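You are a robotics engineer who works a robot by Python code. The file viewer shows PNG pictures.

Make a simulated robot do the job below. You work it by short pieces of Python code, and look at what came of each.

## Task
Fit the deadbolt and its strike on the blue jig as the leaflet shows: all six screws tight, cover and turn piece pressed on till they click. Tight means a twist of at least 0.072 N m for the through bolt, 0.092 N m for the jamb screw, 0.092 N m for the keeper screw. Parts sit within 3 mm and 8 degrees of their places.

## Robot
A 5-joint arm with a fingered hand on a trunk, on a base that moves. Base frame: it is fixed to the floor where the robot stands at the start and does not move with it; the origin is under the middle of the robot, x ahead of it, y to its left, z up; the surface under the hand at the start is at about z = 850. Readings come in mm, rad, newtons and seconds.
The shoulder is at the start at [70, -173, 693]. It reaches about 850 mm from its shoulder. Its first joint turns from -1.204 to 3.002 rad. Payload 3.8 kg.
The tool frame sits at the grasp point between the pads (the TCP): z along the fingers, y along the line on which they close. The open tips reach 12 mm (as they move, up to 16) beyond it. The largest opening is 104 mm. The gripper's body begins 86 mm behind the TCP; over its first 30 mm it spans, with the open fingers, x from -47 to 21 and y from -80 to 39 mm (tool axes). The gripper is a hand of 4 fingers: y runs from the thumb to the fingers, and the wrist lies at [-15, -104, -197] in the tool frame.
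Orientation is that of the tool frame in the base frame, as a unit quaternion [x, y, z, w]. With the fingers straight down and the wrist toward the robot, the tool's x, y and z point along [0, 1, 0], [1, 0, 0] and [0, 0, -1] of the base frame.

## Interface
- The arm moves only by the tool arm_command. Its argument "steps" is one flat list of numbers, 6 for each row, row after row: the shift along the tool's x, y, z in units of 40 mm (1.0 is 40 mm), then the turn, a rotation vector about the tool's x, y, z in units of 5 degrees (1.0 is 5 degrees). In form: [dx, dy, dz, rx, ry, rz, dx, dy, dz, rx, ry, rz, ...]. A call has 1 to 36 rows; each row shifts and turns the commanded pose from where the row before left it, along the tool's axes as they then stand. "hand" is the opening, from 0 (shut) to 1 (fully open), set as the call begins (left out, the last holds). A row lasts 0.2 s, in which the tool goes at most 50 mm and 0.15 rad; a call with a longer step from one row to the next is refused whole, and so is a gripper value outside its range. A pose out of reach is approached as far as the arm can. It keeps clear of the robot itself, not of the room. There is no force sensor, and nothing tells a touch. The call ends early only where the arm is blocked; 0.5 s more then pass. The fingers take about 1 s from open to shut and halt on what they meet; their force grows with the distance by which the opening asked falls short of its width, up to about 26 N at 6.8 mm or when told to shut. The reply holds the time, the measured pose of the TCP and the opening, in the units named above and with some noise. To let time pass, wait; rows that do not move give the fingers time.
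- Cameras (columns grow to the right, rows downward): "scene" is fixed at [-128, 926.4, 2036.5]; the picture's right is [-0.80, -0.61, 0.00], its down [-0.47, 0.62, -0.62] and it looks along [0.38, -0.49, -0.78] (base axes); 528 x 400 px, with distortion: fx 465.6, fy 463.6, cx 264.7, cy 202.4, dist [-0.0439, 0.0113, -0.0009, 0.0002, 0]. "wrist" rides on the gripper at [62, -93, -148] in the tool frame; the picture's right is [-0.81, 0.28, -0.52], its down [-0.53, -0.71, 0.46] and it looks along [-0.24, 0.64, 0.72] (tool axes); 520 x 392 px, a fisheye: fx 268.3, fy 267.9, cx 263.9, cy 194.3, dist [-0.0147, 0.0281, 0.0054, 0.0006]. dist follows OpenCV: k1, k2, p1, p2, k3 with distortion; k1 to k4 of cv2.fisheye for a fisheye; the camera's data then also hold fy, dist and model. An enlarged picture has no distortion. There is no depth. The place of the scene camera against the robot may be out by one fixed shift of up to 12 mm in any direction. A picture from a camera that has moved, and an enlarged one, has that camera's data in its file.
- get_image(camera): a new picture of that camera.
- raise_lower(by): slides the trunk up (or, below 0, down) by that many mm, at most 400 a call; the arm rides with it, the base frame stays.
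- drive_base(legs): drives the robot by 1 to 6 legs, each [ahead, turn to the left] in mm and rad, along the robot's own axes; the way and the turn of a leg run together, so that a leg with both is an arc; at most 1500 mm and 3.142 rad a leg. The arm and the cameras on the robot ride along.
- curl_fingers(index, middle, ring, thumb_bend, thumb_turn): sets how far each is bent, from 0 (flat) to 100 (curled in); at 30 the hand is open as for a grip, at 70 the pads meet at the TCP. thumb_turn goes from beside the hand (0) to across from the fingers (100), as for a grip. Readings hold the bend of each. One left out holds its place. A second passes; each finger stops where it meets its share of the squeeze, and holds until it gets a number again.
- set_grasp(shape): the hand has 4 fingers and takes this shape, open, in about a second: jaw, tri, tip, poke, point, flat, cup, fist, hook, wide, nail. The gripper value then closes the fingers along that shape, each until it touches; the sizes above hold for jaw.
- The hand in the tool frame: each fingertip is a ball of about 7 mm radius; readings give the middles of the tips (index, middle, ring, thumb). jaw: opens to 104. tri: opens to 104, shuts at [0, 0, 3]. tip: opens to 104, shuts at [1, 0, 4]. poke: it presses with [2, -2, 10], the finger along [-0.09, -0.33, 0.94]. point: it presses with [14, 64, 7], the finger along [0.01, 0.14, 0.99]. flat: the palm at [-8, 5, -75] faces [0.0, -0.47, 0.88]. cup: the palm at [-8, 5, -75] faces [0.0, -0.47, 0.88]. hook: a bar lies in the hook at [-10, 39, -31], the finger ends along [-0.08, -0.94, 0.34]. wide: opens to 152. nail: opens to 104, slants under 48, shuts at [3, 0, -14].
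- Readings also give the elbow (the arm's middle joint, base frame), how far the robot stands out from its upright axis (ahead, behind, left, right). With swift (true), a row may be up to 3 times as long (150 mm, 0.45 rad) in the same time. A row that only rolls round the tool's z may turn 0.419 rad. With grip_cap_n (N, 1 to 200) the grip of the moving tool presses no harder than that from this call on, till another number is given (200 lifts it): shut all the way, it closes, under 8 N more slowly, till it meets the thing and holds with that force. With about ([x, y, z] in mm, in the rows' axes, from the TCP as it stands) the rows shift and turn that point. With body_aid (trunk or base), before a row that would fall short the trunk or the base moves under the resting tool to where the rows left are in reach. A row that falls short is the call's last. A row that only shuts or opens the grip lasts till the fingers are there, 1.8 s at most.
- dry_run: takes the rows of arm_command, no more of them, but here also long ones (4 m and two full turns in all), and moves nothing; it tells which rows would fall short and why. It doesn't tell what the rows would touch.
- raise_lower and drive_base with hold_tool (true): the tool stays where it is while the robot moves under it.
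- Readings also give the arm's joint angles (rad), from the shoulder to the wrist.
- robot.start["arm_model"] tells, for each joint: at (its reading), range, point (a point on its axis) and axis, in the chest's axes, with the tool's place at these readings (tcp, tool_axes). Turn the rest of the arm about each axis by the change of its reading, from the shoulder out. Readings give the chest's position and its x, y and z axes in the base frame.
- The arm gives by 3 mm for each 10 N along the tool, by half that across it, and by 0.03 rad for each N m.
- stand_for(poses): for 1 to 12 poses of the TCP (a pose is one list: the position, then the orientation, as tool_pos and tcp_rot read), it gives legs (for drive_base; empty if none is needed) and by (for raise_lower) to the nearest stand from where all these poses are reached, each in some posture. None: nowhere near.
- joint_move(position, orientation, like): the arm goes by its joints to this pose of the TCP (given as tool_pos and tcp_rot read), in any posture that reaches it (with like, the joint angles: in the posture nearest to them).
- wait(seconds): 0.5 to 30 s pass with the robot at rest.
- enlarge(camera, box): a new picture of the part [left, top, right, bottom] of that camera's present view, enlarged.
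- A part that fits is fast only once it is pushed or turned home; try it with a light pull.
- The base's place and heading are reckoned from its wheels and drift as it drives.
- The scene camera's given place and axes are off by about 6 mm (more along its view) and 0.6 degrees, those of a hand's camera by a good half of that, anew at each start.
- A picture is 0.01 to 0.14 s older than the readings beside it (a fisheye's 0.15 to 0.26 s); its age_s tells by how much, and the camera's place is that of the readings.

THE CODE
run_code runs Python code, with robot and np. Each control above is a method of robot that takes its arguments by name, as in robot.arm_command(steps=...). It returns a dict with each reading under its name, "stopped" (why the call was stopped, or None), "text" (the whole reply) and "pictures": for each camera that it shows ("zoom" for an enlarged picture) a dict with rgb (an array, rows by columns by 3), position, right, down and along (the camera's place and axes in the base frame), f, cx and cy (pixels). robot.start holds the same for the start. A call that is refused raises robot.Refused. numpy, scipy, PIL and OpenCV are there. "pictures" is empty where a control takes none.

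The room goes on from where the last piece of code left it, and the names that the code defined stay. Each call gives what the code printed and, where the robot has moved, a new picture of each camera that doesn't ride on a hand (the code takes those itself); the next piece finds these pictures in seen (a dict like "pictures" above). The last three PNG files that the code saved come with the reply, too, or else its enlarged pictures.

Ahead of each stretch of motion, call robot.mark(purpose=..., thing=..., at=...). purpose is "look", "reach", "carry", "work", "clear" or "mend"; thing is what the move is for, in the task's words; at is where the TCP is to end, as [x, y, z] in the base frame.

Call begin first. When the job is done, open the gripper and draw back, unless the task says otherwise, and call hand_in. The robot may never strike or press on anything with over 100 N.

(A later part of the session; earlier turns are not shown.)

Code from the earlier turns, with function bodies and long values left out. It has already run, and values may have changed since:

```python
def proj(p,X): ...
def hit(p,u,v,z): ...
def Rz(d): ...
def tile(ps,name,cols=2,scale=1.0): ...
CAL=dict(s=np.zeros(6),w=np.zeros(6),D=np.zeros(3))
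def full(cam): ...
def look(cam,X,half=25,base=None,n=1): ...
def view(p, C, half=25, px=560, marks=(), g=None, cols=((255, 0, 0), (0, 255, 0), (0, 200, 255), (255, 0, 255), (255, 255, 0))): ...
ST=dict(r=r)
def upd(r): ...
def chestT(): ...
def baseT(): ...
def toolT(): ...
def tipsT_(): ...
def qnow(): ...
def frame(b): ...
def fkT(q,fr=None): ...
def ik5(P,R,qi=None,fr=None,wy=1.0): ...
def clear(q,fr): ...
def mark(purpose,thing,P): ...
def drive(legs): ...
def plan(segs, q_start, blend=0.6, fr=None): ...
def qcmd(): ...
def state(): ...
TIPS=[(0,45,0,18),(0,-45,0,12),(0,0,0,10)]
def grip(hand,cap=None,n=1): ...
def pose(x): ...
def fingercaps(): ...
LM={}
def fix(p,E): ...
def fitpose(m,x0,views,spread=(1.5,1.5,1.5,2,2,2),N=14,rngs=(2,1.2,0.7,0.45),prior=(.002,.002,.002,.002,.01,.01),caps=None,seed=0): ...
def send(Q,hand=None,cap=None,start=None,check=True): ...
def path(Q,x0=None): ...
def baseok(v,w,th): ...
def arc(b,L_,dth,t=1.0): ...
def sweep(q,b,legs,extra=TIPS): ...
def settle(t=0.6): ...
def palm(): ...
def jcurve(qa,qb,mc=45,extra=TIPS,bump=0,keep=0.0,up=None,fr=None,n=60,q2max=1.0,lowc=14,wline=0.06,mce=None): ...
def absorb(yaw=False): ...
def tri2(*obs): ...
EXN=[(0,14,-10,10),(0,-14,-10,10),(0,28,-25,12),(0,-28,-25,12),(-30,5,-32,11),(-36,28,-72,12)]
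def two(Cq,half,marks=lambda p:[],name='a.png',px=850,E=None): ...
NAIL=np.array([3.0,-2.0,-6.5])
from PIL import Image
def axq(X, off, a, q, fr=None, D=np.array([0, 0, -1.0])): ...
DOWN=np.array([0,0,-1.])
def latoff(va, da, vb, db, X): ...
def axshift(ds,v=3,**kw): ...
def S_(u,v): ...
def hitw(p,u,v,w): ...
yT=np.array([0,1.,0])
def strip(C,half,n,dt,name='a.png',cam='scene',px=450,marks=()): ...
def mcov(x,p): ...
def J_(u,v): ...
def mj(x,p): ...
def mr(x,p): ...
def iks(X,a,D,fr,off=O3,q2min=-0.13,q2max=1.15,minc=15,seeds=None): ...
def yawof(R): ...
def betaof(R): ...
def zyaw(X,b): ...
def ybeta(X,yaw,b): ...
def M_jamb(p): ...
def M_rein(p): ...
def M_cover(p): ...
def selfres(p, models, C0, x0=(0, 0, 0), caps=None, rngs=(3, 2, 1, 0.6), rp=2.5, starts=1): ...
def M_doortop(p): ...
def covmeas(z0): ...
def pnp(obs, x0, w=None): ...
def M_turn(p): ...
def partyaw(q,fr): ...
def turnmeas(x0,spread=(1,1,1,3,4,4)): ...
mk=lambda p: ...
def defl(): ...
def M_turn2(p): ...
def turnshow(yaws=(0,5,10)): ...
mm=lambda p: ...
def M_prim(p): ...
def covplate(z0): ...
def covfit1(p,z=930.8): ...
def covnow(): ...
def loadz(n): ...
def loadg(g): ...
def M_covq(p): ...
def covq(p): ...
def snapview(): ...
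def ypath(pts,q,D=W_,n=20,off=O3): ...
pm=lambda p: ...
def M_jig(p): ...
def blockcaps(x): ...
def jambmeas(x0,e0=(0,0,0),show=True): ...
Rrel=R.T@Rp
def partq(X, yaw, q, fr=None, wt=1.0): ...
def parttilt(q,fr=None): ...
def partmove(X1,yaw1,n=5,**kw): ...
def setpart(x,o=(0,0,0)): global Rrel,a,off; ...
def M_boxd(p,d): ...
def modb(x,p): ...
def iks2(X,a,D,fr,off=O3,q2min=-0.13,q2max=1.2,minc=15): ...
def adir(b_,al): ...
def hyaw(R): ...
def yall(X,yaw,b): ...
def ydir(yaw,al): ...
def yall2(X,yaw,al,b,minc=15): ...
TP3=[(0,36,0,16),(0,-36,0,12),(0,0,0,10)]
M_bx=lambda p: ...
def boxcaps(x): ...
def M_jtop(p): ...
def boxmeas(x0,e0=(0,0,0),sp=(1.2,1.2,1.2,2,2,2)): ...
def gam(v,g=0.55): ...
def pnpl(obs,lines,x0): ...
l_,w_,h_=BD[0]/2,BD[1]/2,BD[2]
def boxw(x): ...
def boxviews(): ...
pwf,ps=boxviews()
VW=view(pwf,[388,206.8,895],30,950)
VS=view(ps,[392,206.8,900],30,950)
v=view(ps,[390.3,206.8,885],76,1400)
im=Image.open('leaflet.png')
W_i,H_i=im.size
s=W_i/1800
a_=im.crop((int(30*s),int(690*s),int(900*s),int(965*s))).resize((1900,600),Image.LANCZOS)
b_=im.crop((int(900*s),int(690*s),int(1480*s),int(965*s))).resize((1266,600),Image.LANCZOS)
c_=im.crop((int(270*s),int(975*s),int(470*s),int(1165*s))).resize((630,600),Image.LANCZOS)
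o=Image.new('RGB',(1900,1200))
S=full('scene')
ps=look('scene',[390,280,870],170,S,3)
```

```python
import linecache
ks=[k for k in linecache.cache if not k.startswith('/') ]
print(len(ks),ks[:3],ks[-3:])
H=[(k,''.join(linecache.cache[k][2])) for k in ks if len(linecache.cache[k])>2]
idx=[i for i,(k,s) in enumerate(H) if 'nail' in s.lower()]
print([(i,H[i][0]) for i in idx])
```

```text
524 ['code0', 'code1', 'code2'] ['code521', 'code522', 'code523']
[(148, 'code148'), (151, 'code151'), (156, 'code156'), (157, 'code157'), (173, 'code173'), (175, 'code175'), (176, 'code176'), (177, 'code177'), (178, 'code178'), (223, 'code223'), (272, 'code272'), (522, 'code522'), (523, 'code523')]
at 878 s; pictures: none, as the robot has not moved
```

```python
print(EXN)
b0=baseT().copy()
XP=np.array([355.67,367.67,843.]); XQ=np.array([390.3,206.6,887.])
for d in (0,60,120):
  for th in (85,90,95,100,103):
    bb=arc(b0,d,th-b0[2]); row=[]
    for h in (1360,1400,1440,1480):
        b=np.r_[bb[:3],h]; p_=yall2(XP,61.45,-3,b); q_=yall2(XQ,90,-3,b)
        row.append((h,p_[0][:2] if p_ else None,q_[0][:2] if q_ else None))
    print(d,th,baseok(*bb[:3]),row)
```

```text
[(0, 14, -10, 10), (0, -14, -10, 10), (0, 28, -25, 12), (0, -28, -25, 12), (-30, 5, -32, 11), (-36, 28, -72, 12)]
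0 85 True [(1360, (4.2, 0.25), (-20.3, 0.55)), (1400, (5.3, 0.23), (-18.8, 0.48)), (1440, (6.3, 0.21), (-17.6, 0.43)), (1480, (7.1, 0.19), (-16.8, 0.37))]
0 90 True [(1360, (2.5, 0.34), (-17.4, 0.73)), (1400, (4.2, 0.32), (-16.0, 0.63)), (1440, (5.6, 0.3), (-15.0, 0.55)), (1480, (6.8, 0.27), (-14.4, 0.47))]
0 95 True [(1360, (0.7, 0.44), None), (1400, (3.1, 0.41), (-10.2, 0.83)), (1440, (5.2, 0.38), (-10.8, 0.68)), (1480, (6.8, 0.35), (-10.9, 0.58))]
0 100 True [(1360, (-1.3, 0.54), None), (1400, (2.1, 0.51), (23.0, 1.1)), (1440, (4.9, 0.46), (-1.6, 0.85)), (1480, (7.1, 0.42), (-5.5, 0.69))]
0 103 True [(1360, (-2.6, 0.6), None), (1400, (1.5, 0.56), None), (1440, (5.0, 0.52), (11.2, 0.95)), (1480, (7.7, 0.47), (-0.4, 0.75))]
60 85 True [(1360, (4.0, 0.29), (-14.3, 0.75)), (1400, (5.3, 0.27), (-14.2, 0.62)), (1440, (6.4, 0.24), (-14.1, 0.52)), (1480, (7.3, 0.22), (-14.1, 0.44))]
60 90 True [(1360, (2.8, 0.4), None), (1400, (4.8, 0.37), (-5.6, 0.86)), (1440, (6.4, 0.33), (-8.9, 0.67)), (1480, (7.6, 0.3), (-10.0, 0.55))]
60 95 True [(1360, (1.7, 0.51), None), (1400, (4.6, 0.47), (24.8, 1.09)), (1440, (6.9, 0.43), (1.9, 0.85)), (1480, (8.5, 0.38), (-4.0, 0.66))]
60 100 True [(1360, (1.0, 0.64), None), (1400, (5.5, 0.58), None), (1440, (8.6, 0.53), (20.3, 0.94)), (1480, (10.6, 0.47), (5.6, 0.77))]
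60 103 True [(1360, (1.1, 0.71), None), (1400, (7.5, 0.66), None), (1440, (11.2, 0.59), (28.1, 0.92)), (1480, (12.9, 0.52), (13.0, 0.8))]
120 85 True [(1360, (4.6, 0.35), None), (1400, (6.1, 0.31), (-1.2, 0.87)), (1440, (7.2, 0.28), (-7.5, 0.64)), (1480, (8.1, 0.25), (-9.7, 0.51))]
120 90 True [(1360, (4.7, 0.48), None), (1400, (6.9, 0.43), (25.0, 1.07)), (1440, (8.4, 0.38), (3.8, 0.83)), (1480, (9.4, 0.34), (-3.3, 0.63))]
120 95 True [(1360, (6.7, 0.63), None), (1400, (9.7, 0.56), None), (1440, (11.3, 0.49), (19.5, 0.92)), (1480, (12.2, 0.43), (5.8, 0.73))]
120 100 True [(1360, None, None), (1400, None, None), (1440, (21.1, 0.61), (30.2, 0.89)), (1480, (18.2, 0.52), (16.3, 0.78))]
120 103 True [(1360, None, None), (1400, None, None), (1440, (40.8, 0.64), (34.9, 0.86)), (1480, (26.2, 0.56), (21.9, 0.77))]
at 878 s; pictures: none, as the robot has not moved
```

```python
qs=qcmd(); b1=sweep(qs,baseT().copy(),[(0,16)],extra=TP3)
REIN=np.array([355.67,367.67,852.]); YR=61.45
mark('reach','reinforcer',REIN+[0,0,5])
drive([(0,16)]); r=upd(robot.set_grasp(shape='nail')); qs=qcmd(); state(); print(r['fingertips'],r['bend'])
for h in (1370,1385,1400,1420,1440):
    b=np.r_[baseT()[:3],h]; print(h,yall2(XP,61.45,-2,b),yall2(XQ,90,-2,b))
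```

```text
sweep (126, 'table') low 11 end [  34.1 -131.5  100.9 1399. ]
base [  34.577 -131.755  101.079 1399.039]
t 880.0 tool [282.23 292.69 930.54] ypr [106.85  21.45   5.32] gap 98.3 base [  34.15 -131.36  101.04 1399.04]
[[-0.3, 58.0, 2.7], [-9.3, -3.8, -43.5], [-25.1, -7.1, -55.4], [-0.1, -58.9, 2.1]] [31.0, 91.0, 95.0, 34.0, 98.0]
1370 [(-2.3, 0.55, 0.9)] []
1385 [(-0.9, 0.53, 0.9)] []
1400 [(0.3, 0.52, 0.9)] []
1420 [(1.9, 0.5, 0.9)] [(9.5, 1.03, 1.3)]
1440 [(3.4, 0.48, 0.9)] [(-1.1, 0.88, 1.0)]
at 880 s; pictures: scene
```

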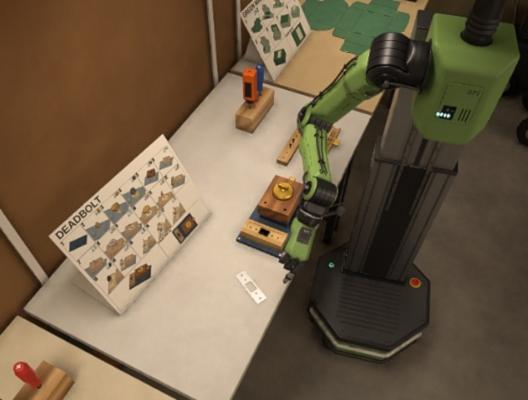

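```python
Xa=np.array([355.67,367.67,862.])
s=iks2(Xa,yT,ydir(YR,-3),chestT(),off=np.array([2.,-1,0])); print([x.round(2) for x in s]); qA=[x for x in s if (fkT(x)[1].T@DOWN)[2]>0.5][0]; print(betaof(fkT(qA)[1]))
EXN2=[(0,50,0,10),(0,-50,0,10),(0,50,-25,12),(0,-55,-25,12),(-30,5,-32,11),(-36,28,-72,12)]
Qc=jcurve(qs,qA,extra=EXN2,bump=12,lowc=20,mc=35); Q=plan([(Qc,36)],qs); path(Q)
send(Q,hand=42/104); settle(0.6); print(ST['r']['fingertips'],ST['r']['bend']); print(tipsT_().round(1))
Cq=REIN+[0,0,4]; ST['E']=(Cq,np.zeros(6))
va,vb=two(Cq,65,lambda p:[LM['rein']['m'](p)[0],tipsT_()[[0,3]]],px=950)
```

```text
[array([-0.17,  0.55,  1.64, -0.98,  0.92])]
-0.18384712727837213
[[284.4 295.5 929.  105.1  21.    4.9   0.5]
 [292.5 304.  925.5 100.8  19.5   4.1   0.5]
 [302.7 314.5 919.8  95.3  17.4   3.2   0.5]
 [313.  324.9 912.5  89.5  14.9   2.5   0.6]
 [322.8 334.7 904.   83.8  12.3   2.    0.6]
 [332.3 343.8 894.6  78.1   9.6   1.8   0.6]
 [341.4 352.5 884.2  72.4   6.9   1.8   0.6]
 [349.6 360.1 873.8  67.1   4.3   2.    0.6]
 [355.6 365.5 865.5  63.    2.4   2.4   0.6]
 [357.9 367.6 862.1  61.4   1.6   2.5   0.5]]
t 882.5 tool [356.46 367.55 860.84] ypr [61.26  1.34  2.68] gap 43.4 base [  34.22 -131.48  101.05 1399.04]
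[[0.9, 28.9, -14.5], [-8.5, -3.4, -47.3], [-24.6, -7.4, -55.1], [0.2, -29.3, -15.0]] [63.0, 93.0, 95.0, 41.0, 100.0]
[[369.5 392.5 876.8]
 [361.4 358.2 907.9]
 [373.4 346.6 915.5]
 [342.1 341.2 874.3]]
at 883 s; pictures: scene, a.png
```

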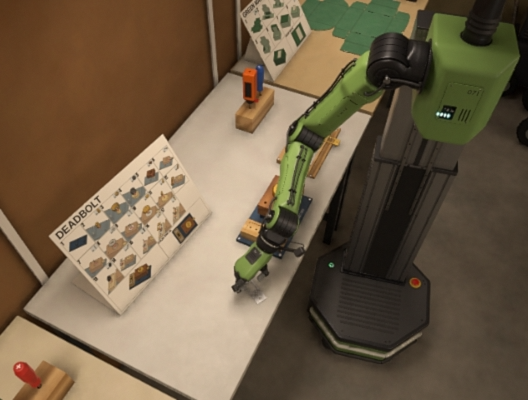

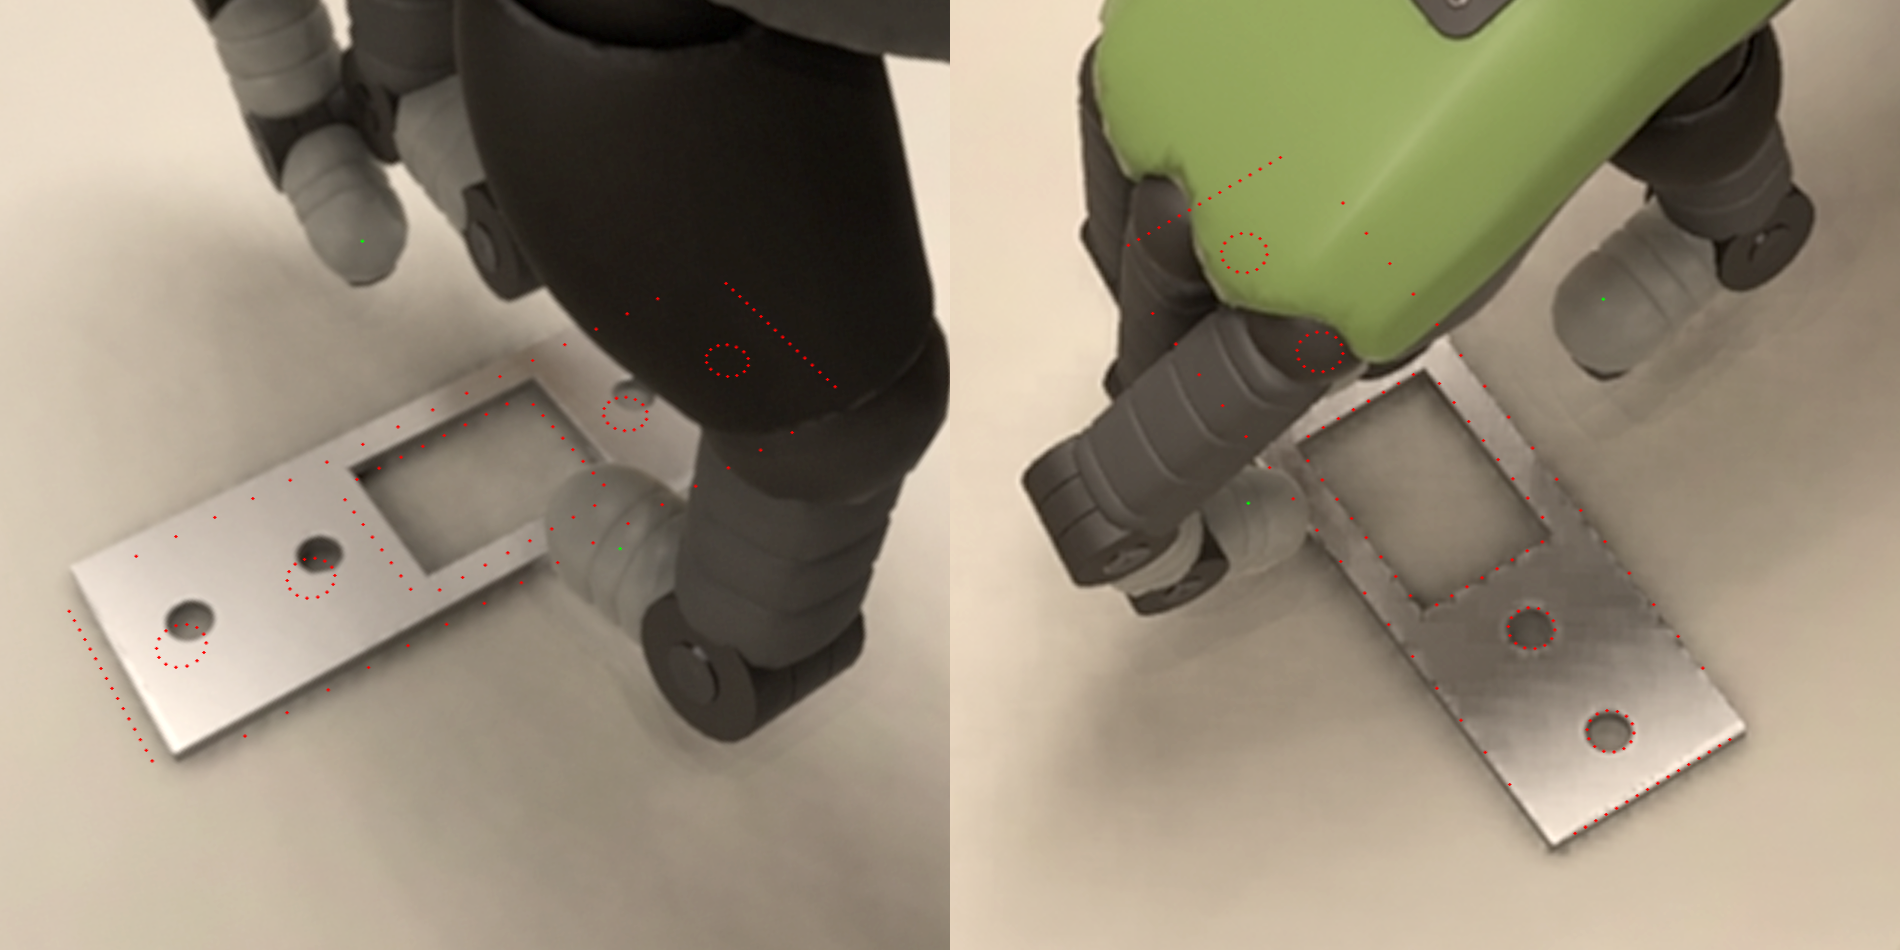

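```python
pw=look('wrist',Cq,85,None,3); ps=look('scene',Cq,85,S,6)
pwf,E=selfres(pw,[LM['rein']['m']],Cq,(1.5,2,0),starts=10); ST['E']=E
va,vb=[view(p,Cq,65,950,marks=[LM['rein']['m'](p)[0],tipsT_()[[0,3]]-E[1][:3]]) for p in (pwf,ps)]; tile([va,vb],'a.png',2)
T=tipsT_()-E[1][:3]; print(T[[0,3]].round(1))
vi=[gam(view(p,T[i]-[0,0,3],17,470),0.7) for i in (0,3) for p in (pwf,ps)]; tile(vi,'b.png',4)
```

```text
selfres [ 2.96  0.26  1.3   0.    0.01 -0.11] score 0.84 n 90
[[366.5 392.2 875.5]
 [339.2 340.9 873. ]]
at 883 s; pictures: a.png, b.png
```

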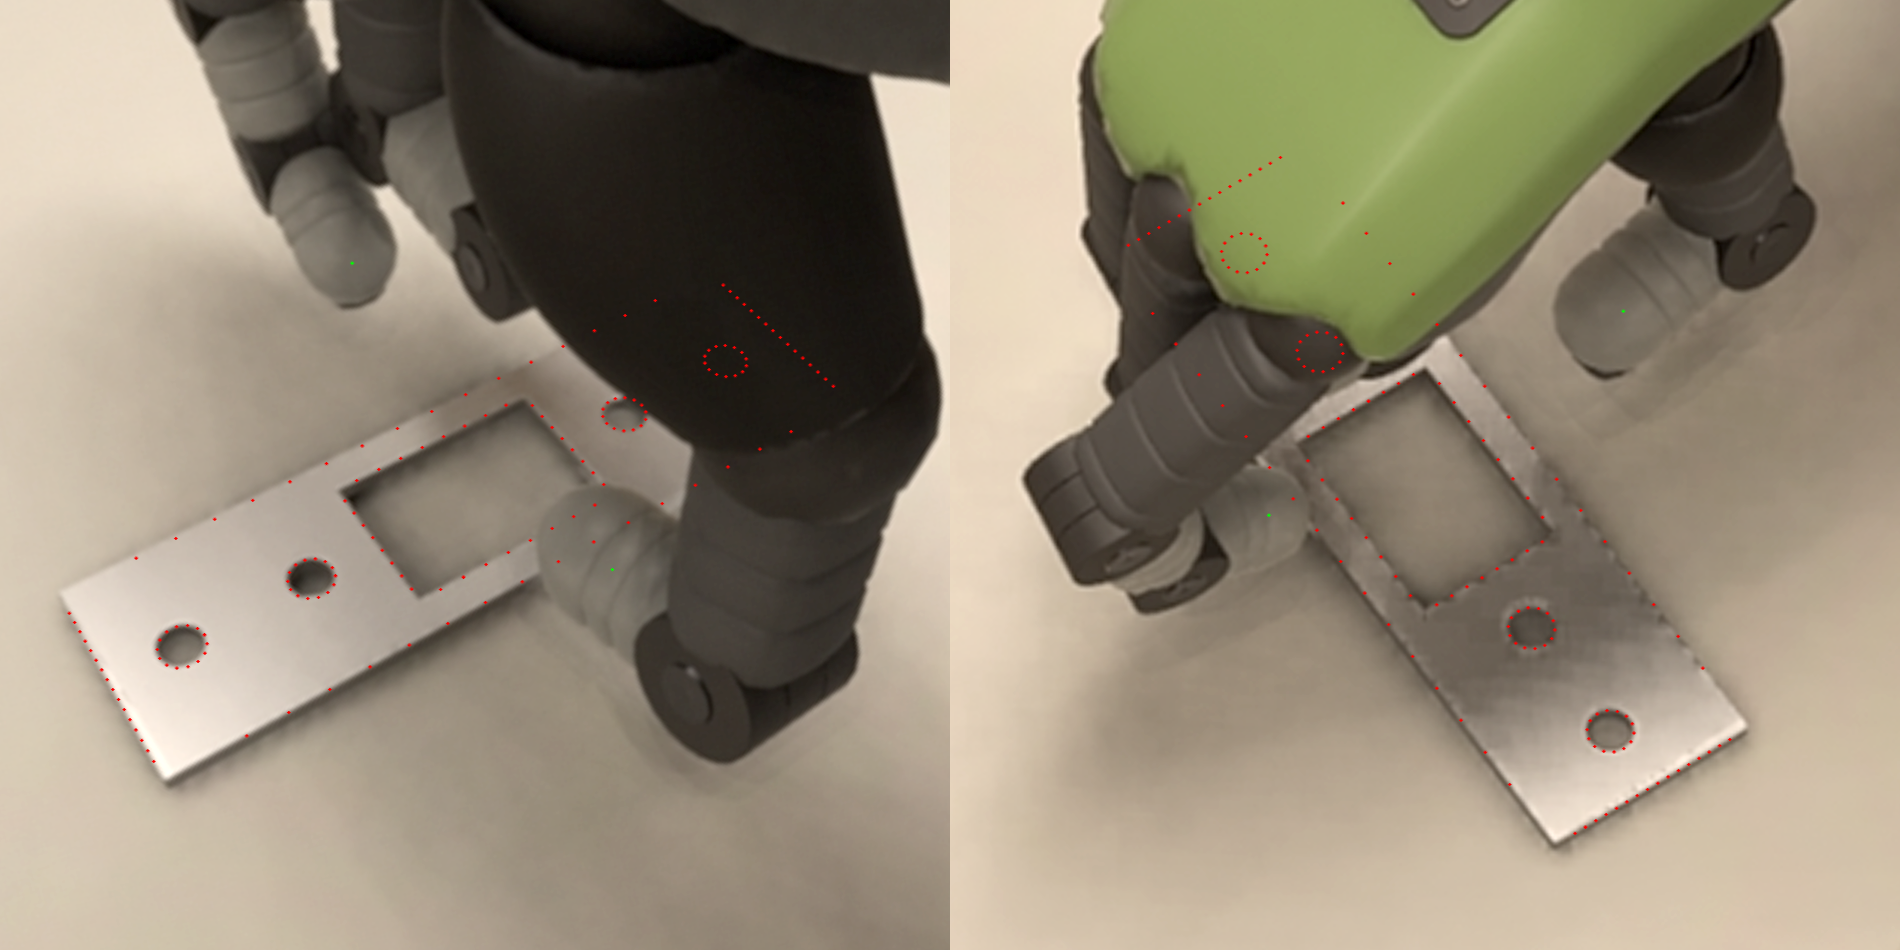

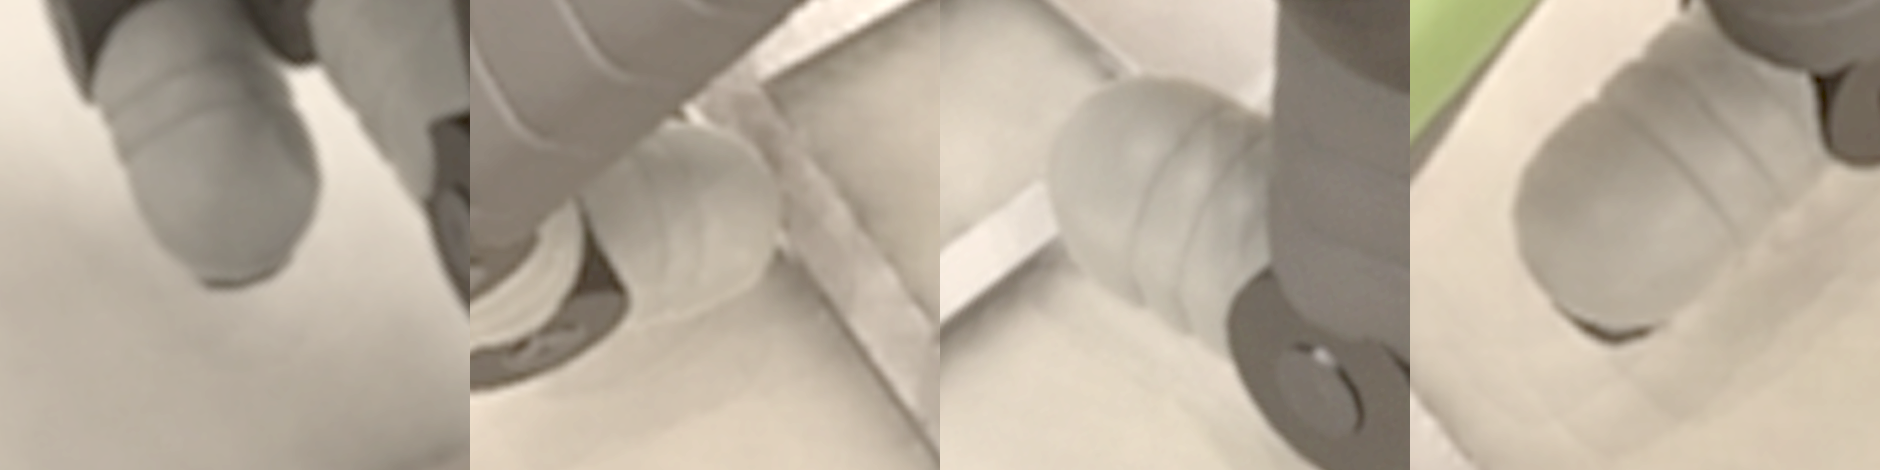

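```python
P,R=toolT(); Pt=P-E[1][:3]; print('true TCP',Pt.round(1))
for nm,ua,ub in (('thumb IP hub',(686,696),(821,240)),('thumb ball',(594,545),(652,322)),('index ball',(349,258),(316,516))):
    X,e=tri2((va,ua),(vb,ub)); print(nm,X.round(1),np.round(e,2),'tool',((X-Pt)@R).round(1),'plate',((X-REIN)@Rz(YR)).round(1))
print('plate rel (y,-x,z)',((T[[0,3]]-REIN)@Rz(YR)).round(1))
```

```text
true TCP [353.8 367.1 859.5]
thumb IP hub [324.1 325.9 880.5] [0.47 0.47] tool [  6.2 -49.3 -23.5] plate [-51.8   7.8  28.5]
thumb ball [340.8 344.1 873.6] [0.07 0.07] tool [  0.3 -25.7 -15.4] plate [-27.8   1.8  21.6]
index ball [366.6 392.7 876. ] [0.06 0.06] tool [  1.1  29.4 -15. ] plate [27.3  2.4 24. ]
plate rel (y,-x,z) [[ 26.8   2.2  23.5]
 [-31.4   1.7  21. ]]
at 883 s; pictures: none, as the robot has not moved
```

```python
absorb(); qs=ik5(*ST['cmd'],qnow()); Pm,Rm=toolT(); Pc,Rc_=ST['cmd']; print('cmd-meas',(Pc-Pm).round(2))
ON=np.array([0.7,0.7,-15.]); lag=Pc-Pm
X0=Pc+Rc_@ON; X1=np.array([355.67,367.67,855.6])+lag*[0.6,0.6,1]
Q=[];q=qs
for t in np.linspace(0,1,7)[1:]:
    s_=min(t*1.6,1); X=np.r_[(X0+(X1-X0)*s_)[:2],X0[2]+(X1[2]-X0[2])*(1-(1-t)**1.5)]
    q=axq(X,ON,yT,q,D=ydir(YR+0.1,-3+1.5*s_)); Q.append(q)
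path(Q); send(np.array(Q)); settle(0.6); defl(); print(tipsT_()[[0,3]].round(1))
Cq=REIN+[0,0,4]
va,vb=two(Cq,42,lambda p:[LM['rein']['m'](p)[0],tipsT_()[[0,3]]],px=950)
```

```text
cmd-meas [1.17 0.2  1.22]
[[355.5 367.2 856.2  61.5   1.7   2.    0.5]
 [356.1 367.2 852.1  61.5   1.8   1.5   0.5]
 [356.7 367.1 848.5  61.5   1.9   1.    0.5]
 [357.2 367.  845.5  61.5   2.    0.6   0.5]
 [357.1 367.  843.1  61.5   1.8   0.7   0.5]
 [357.1 367.  841.8  61.5   1.7   0.8   0.5]]
t 884.6 tool [356.7  366.45 842.34] ypr [61.62  1.72  0.72] gap 43.4 base [  32.19 -134.78  101.05 1398.54]
cmd [357.1  367.04 841.82] defl [-0.75 -0.83  0.52] tips [[0.9, 28.9, -14.5], [-8.5, -3.4, -47.3], [-24.6, -7.4, -55.1], [0.2, -29.3, -15.0]] [63.0, 93.0, 95.0, 42.0, 100.0]
[[368.9 391.9 857.5]
 [341.8 340.3 856.6]]
at 885 s; pictures: scene, a.png
```

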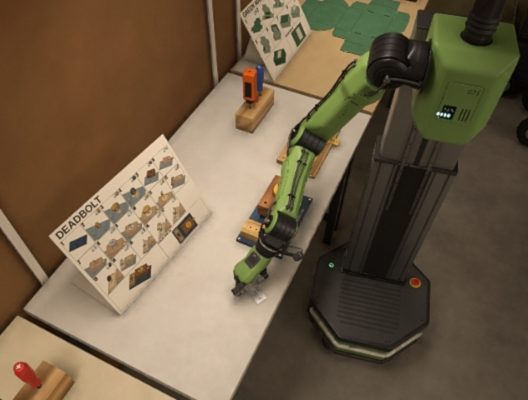

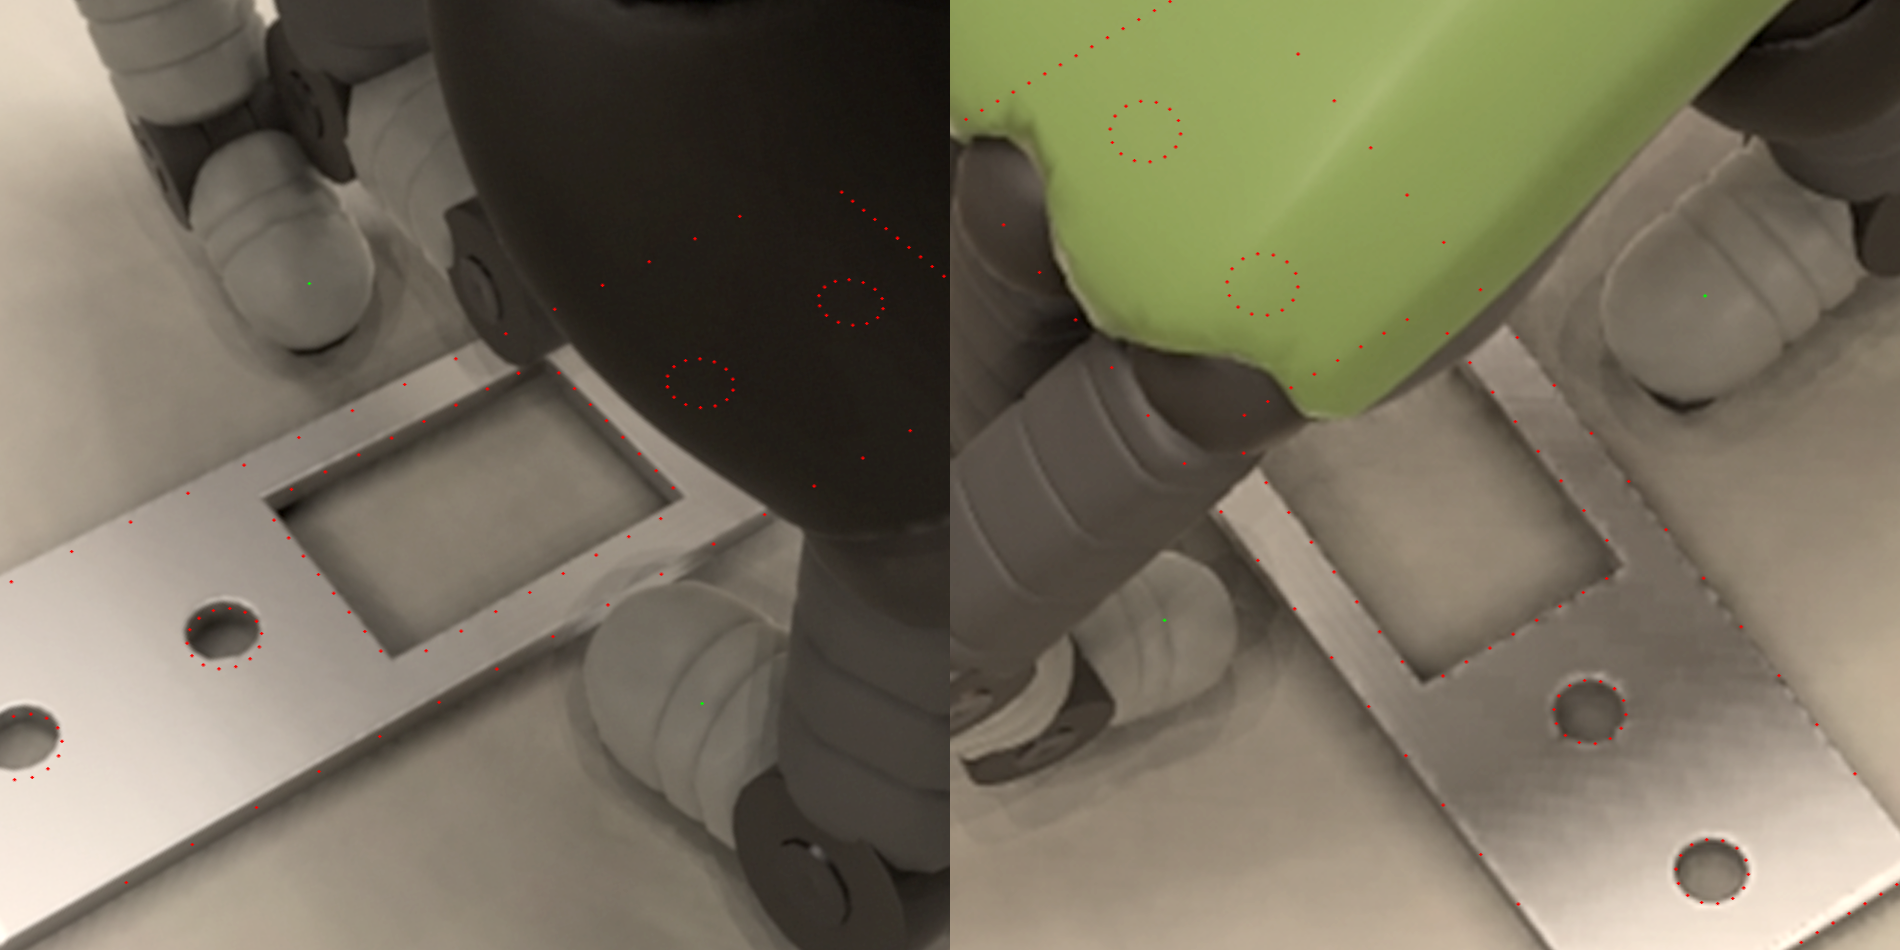

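```python
off=ON.copy(); a=yT.copy()
axshift([[0,0,-1.0]],v=2)
grip(0,cap=5,n=1); settle(0.5); defl(); print(tipsT_()[[0,3]].round(1))
va,vb=two(Cq,42,lambda p:[LM['rein']['m'](p)[0],tipsT_()[[0,3]]],px=950)
```

```text
t 885.7 tool [355.35 366.82 842.04] ypr [61.73  1.72  0.72] gap 42.8 base [  31.51 -135.15  101.05 1397.54]
t 886.4 tool [354.94 367.31 841.54] ypr [61.62  1.61  0.76] gap 33.0 base [  31.52 -133.52  101.06 1397.34]
[[1.8, 21.2, -14.3], [-8.5, -3.4, -47.3], [-24.6, -7.4, -55.1], [0.5, -24.9, -15.2]] [71.0, 93.0, 95.0, 46.0, 100.0]
cmd [357.05 367.07 840.82] defl [-1.88 -0.12  1.32] tips [[2.4, 19.7, -13.7], [-9.0, -2.4, -51.0], [-25.2, -7.2, -59.0], [2.3, -23.6, -15.0]] [71.0, 96.0, 98.0, 50.0, 100.0]
[[362.  385.2 856.3]
 [341.5 347.1 856.5]]
at 887 s; pictures: scene, a.png
```

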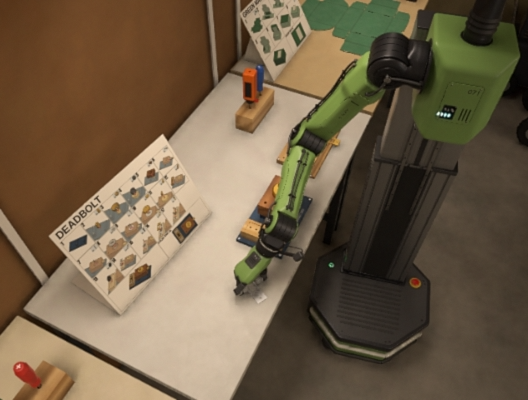

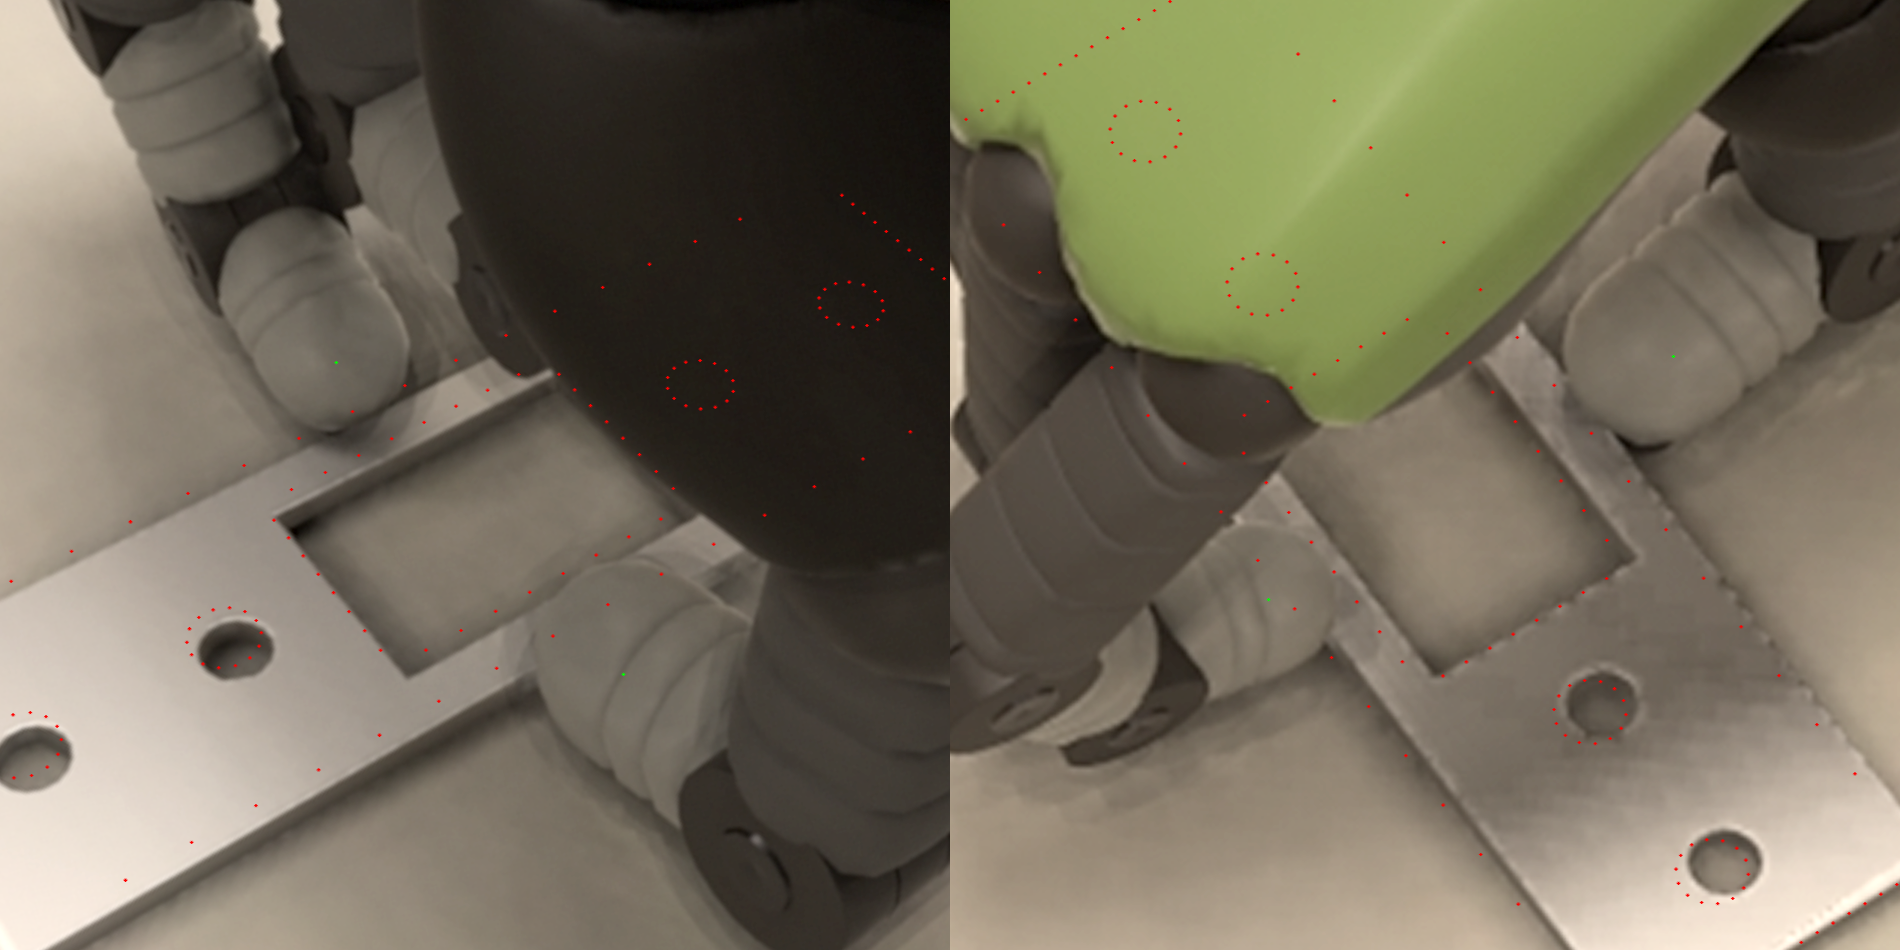

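```python
mark('carry','reinforcer',[390.3,206.6,900])
axshift([[0,0,11.0]],v=5.5); settle(0.5); defl()
Cq=REIN+[0,0,8]
pw=look('wrist',Cq,85,None,3); ps=look('scene',Cq,85,S,6)
x=fitpose(M_rein,[354.8,366,860,YR-90,0,0],[pw,ps],N=10,spread=(1,1,1.5,1,2,2),caps=fingercaps()+palm()[:2])
va,vb=[view(p,Cq,65,950,marks=[ST['mod'](p)[0]]) for p in (pw,ps)]; tile([va,vb],'a.png',2)
```

```text
t 888.2 tool [357.45 366.1  849.64] ypr [61.62  2.37  0.49] gap 26.2 base [  33.25 -134.07  101.05 1398.14]
cmd [357.32 366.93 851.84] defl [ 0.03 -0.81 -2.1 ] tips [[2.4, 19.7, -13.7], [-8.3, -2.7, -57.1], [-24.4, -5.9, -64.5], [2.4, -22.1, -15.1]] [71.0, 100.0, 100.0, 50.0, 100.0]
  score 0.870 [358.13 367.24 860.05 -30.33  -3.99  -7.27]
  score 0.870 [358.09 367.28 860.17 -30.25  -3.91  -7.47]
  score 0.870 [358.09 367.25 860.14 -30.28  -3.89  -7.44]
at 889 s; pictures: scene, a.png
```

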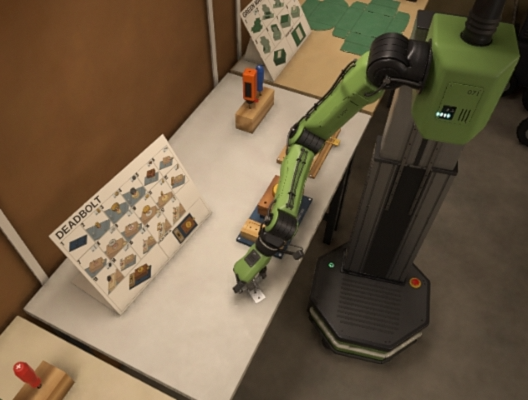

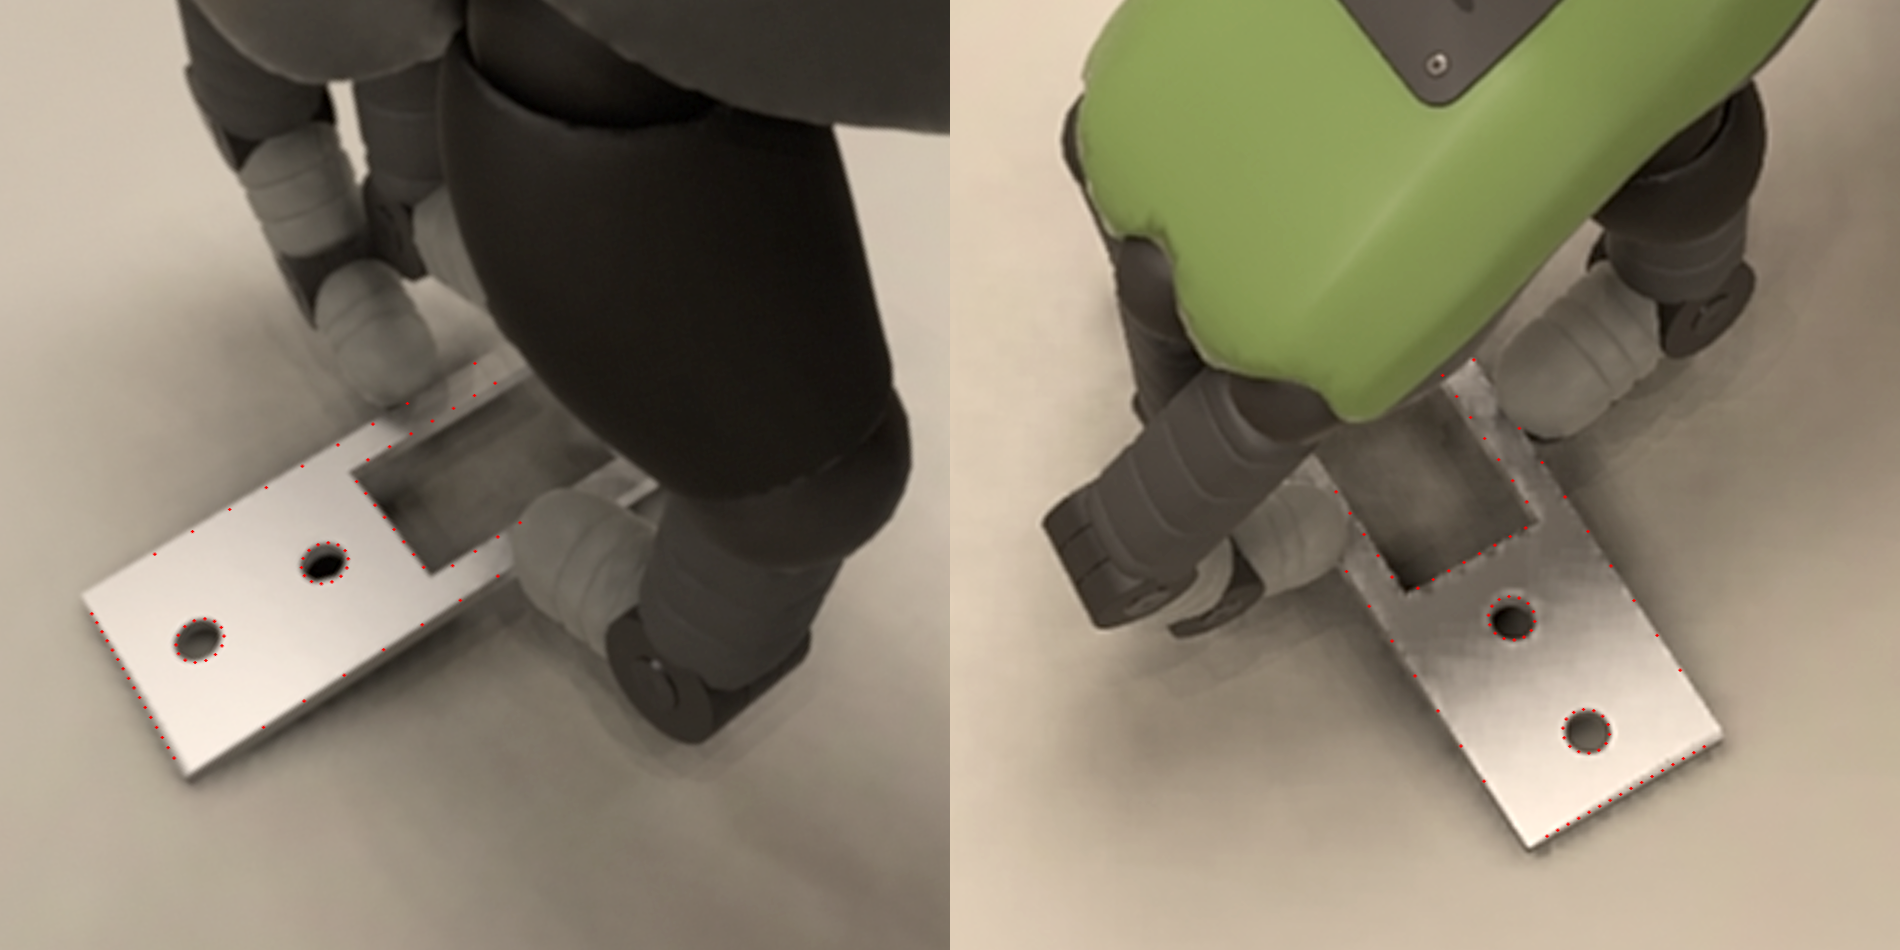

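```python
axshift([[0,0,8.0]],v=4); settle(0.5); defl()
def reinmeas(x0,half=65,N=12,spread=(1,1,1.5,1,4,4),M=M_rein,show=True):
    Cq=np.array(x0[:3],float); pw=fix(look('wrist',Cq+ST['E'][1][:3],half*1.3,None,3),ST['E']); ps=look('scene',Cq,half*1.3,S,6)
    x=fitpose(M,x0,[pw,ps],N=N,spread=spread,caps=fingercaps()+palm()[:2]); C,Rp=pose(x)
    print('pitch',np.degrees(np.arcsin(Rp[2,0])).round(1),'roll',np.degrees(np.arcsin(Rp[2,1])).round(1),'tips in plate',((tipsT_()[[0,3]]-ST['E'][1][:3]-C)@Rp).round(1))
    vs=[view(p,Cq,half,950,marks=[ST['mod'](p)[0]]) for p in (pw,ps)]
    if show: tile(vs,'a.png',2)
    return x,vs
x,vs=reinmeas([358.1,367.2,868,-30.3,-5,-10])
```

```text
t 889.4 tool [358.35 366.53 859.84] ypr [61.37  2.87  0.18] gap 26.2 base [  33.09 -134.34  101.05 1398.14]
cmd [357.41 366.88 859.85] defl [ 1.08 -0.17  0.09] tips [[2.4, 19.7, -13.7], [-8.3, -2.7, -57.1], [-24.4, -5.9, -64.5], [2.4, -22.1, -15.1]] [71.0, 100.0, 100.0, 50.0, 100.0]
  score 0.846 [357.87 366.57 868.05 -30.39  -4.6   -9.02]
  score 0.844 [357.7  366.52 868.3  -30.55  -4.32  -9.51]
  score 0.844 [357.69 366.5  868.22 -30.61  -4.54  -9.29]
pitch 10.1 roll 0.6 tips in plate [[ -1.9  19.7   6.2]
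 [ -0.8 -22.1   6.7]]
at 890 s; pictures: scene, a.png
```

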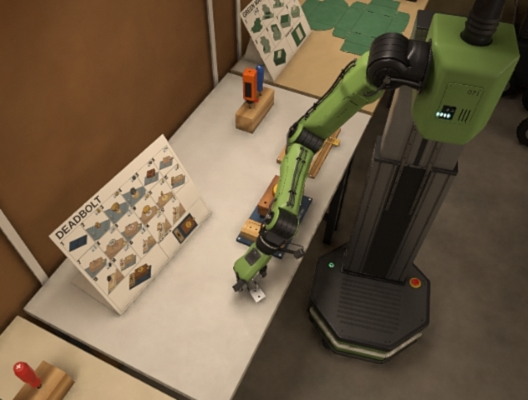

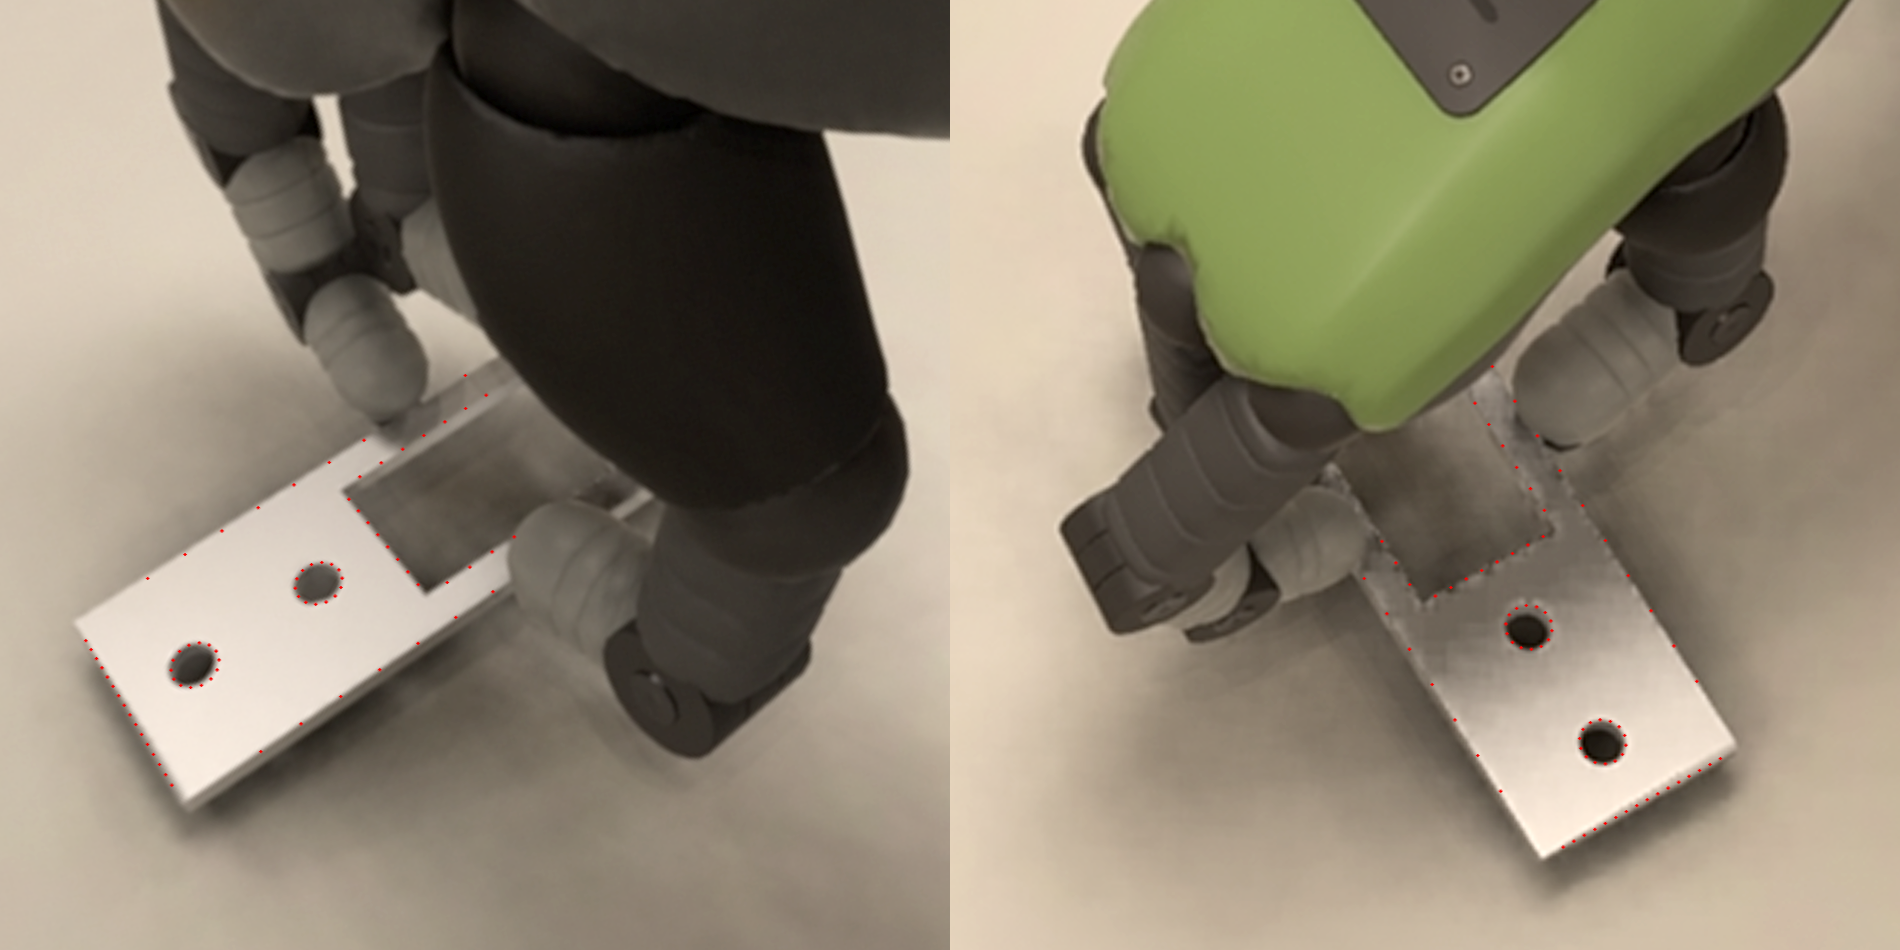

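```python
def setpartm(x,o=(0,0,0)):
    # part pose against the measured hand (not the commanded one)
    global Rrel,off,a
    P,R=toolT(); P=P-ST['E'][1][:3]; C,Rp=pose(x); Rrel=R.T@Rp; off=R.T@(C+Rp@np.array(o,float)-P); a=R.T@(Rp@DOWN)
setpartm(x); print(off.round(2),a.round(3))
XR=np.array([390.3,206.6,897.])
for h in (1398,1405,1412,1420,1430,1440):
    fr=frame(np.r_[baseT()[:3],h]); o=[]
    for dz in (0,12,25):
        q=partq(XR+[0,0,dz],0,np.array([-0.5,1.0,1.7,-1.3,1.2]),fr); o.append((parttilt(q,fr),q.round(2),clear(q,fr)))
    print(h); [print('   ',k) for k in o]
```

```text
[ 0.14 -0.19 -8.13] [-0.134 -0.021  0.991]
1398
    (array([-0.29,  3.92]), array([-0.96,  1.22,  1.86, -0.28,  1.44]), (86, 'table'))
    (array([-2.74,  7.47]), array([-1.03,  1.35,  1.92, -0.37,  1.56]), (97, 'table'))
    (array([-9.86,  9.18]), array([-1.07,  1.46,  2.02, -0.57,  1.6 ]), (110, 'table'))
1405
    (array([0.04, 2.1 ]), array([-0.93,  1.15,  1.83, -0.25,  1.37]), (87, 'table'))
    (array([-0.88,  5.37]), array([-0.99,  1.27,  1.88, -0.31,  1.49]), (97, 'table'))
    (array([-5.78,  8.74]), array([-1.05,  1.42,  1.97, -0.45,  1.59]), (110, 'table'))
1412
    (array([0.05, 0.53]), array([-0.9 ,  1.09,  1.81, -0.23,  1.31]), (88, 'table'))
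    (array([-0.15,  3.37]), array([-0.95,  1.2 ,  1.85, -0.27,  1.42]), (98, 'table'))
    (array([-2.37,  7.18]), array([-1.02,  1.34,  1.92, -0.36,  1.55]), (110, 'table'))
1420
    (array([-0.17, -1.01]), array([-0.87,  1.03,  1.78, -0.21,  1.24]), (86, 'table'))
    (array([0.08, 1.4 ]), array([-0.92,  1.13,  1.82, -0.24,  1.34]), (99, 'table'))
    (array([-0.6 ,  4.77]), array([-0.98,  1.25,  1.87, -0.3 ,  1.47]), (111, 'table'))
1430
    (array([-0.65, -2.64]), array([-0.84,  0.97,  1.74, -0.19,  1.17]), (85, 'table'))
    (array([-0.1 , -0.65]), array([-0.88,  1.05,  1.78, -0.22,  1.26]), (99, 'table'))
    (array([0.04, 2.1 ]), array([-0.93,  1.15,  1.83, -0.25,  1.37]), (112, 'table'))
1440
    (array([-1.28, -3.98]), array([-0.81,  0.91,  1.71, -0.17,  1.1 ]), (84, 'table'))
    (array([-0.54, -2.33]), array([-0.85,  0.98,  1.75, -0.19,  1.18]), (97, 'table'))
    (array([-0.01, -0.07]), array([-0.89,  1.07,  1.8 , -0.22,  1.28]), (112, 'table'))
at 890 s; pictures: none, as the robot has not moved
```

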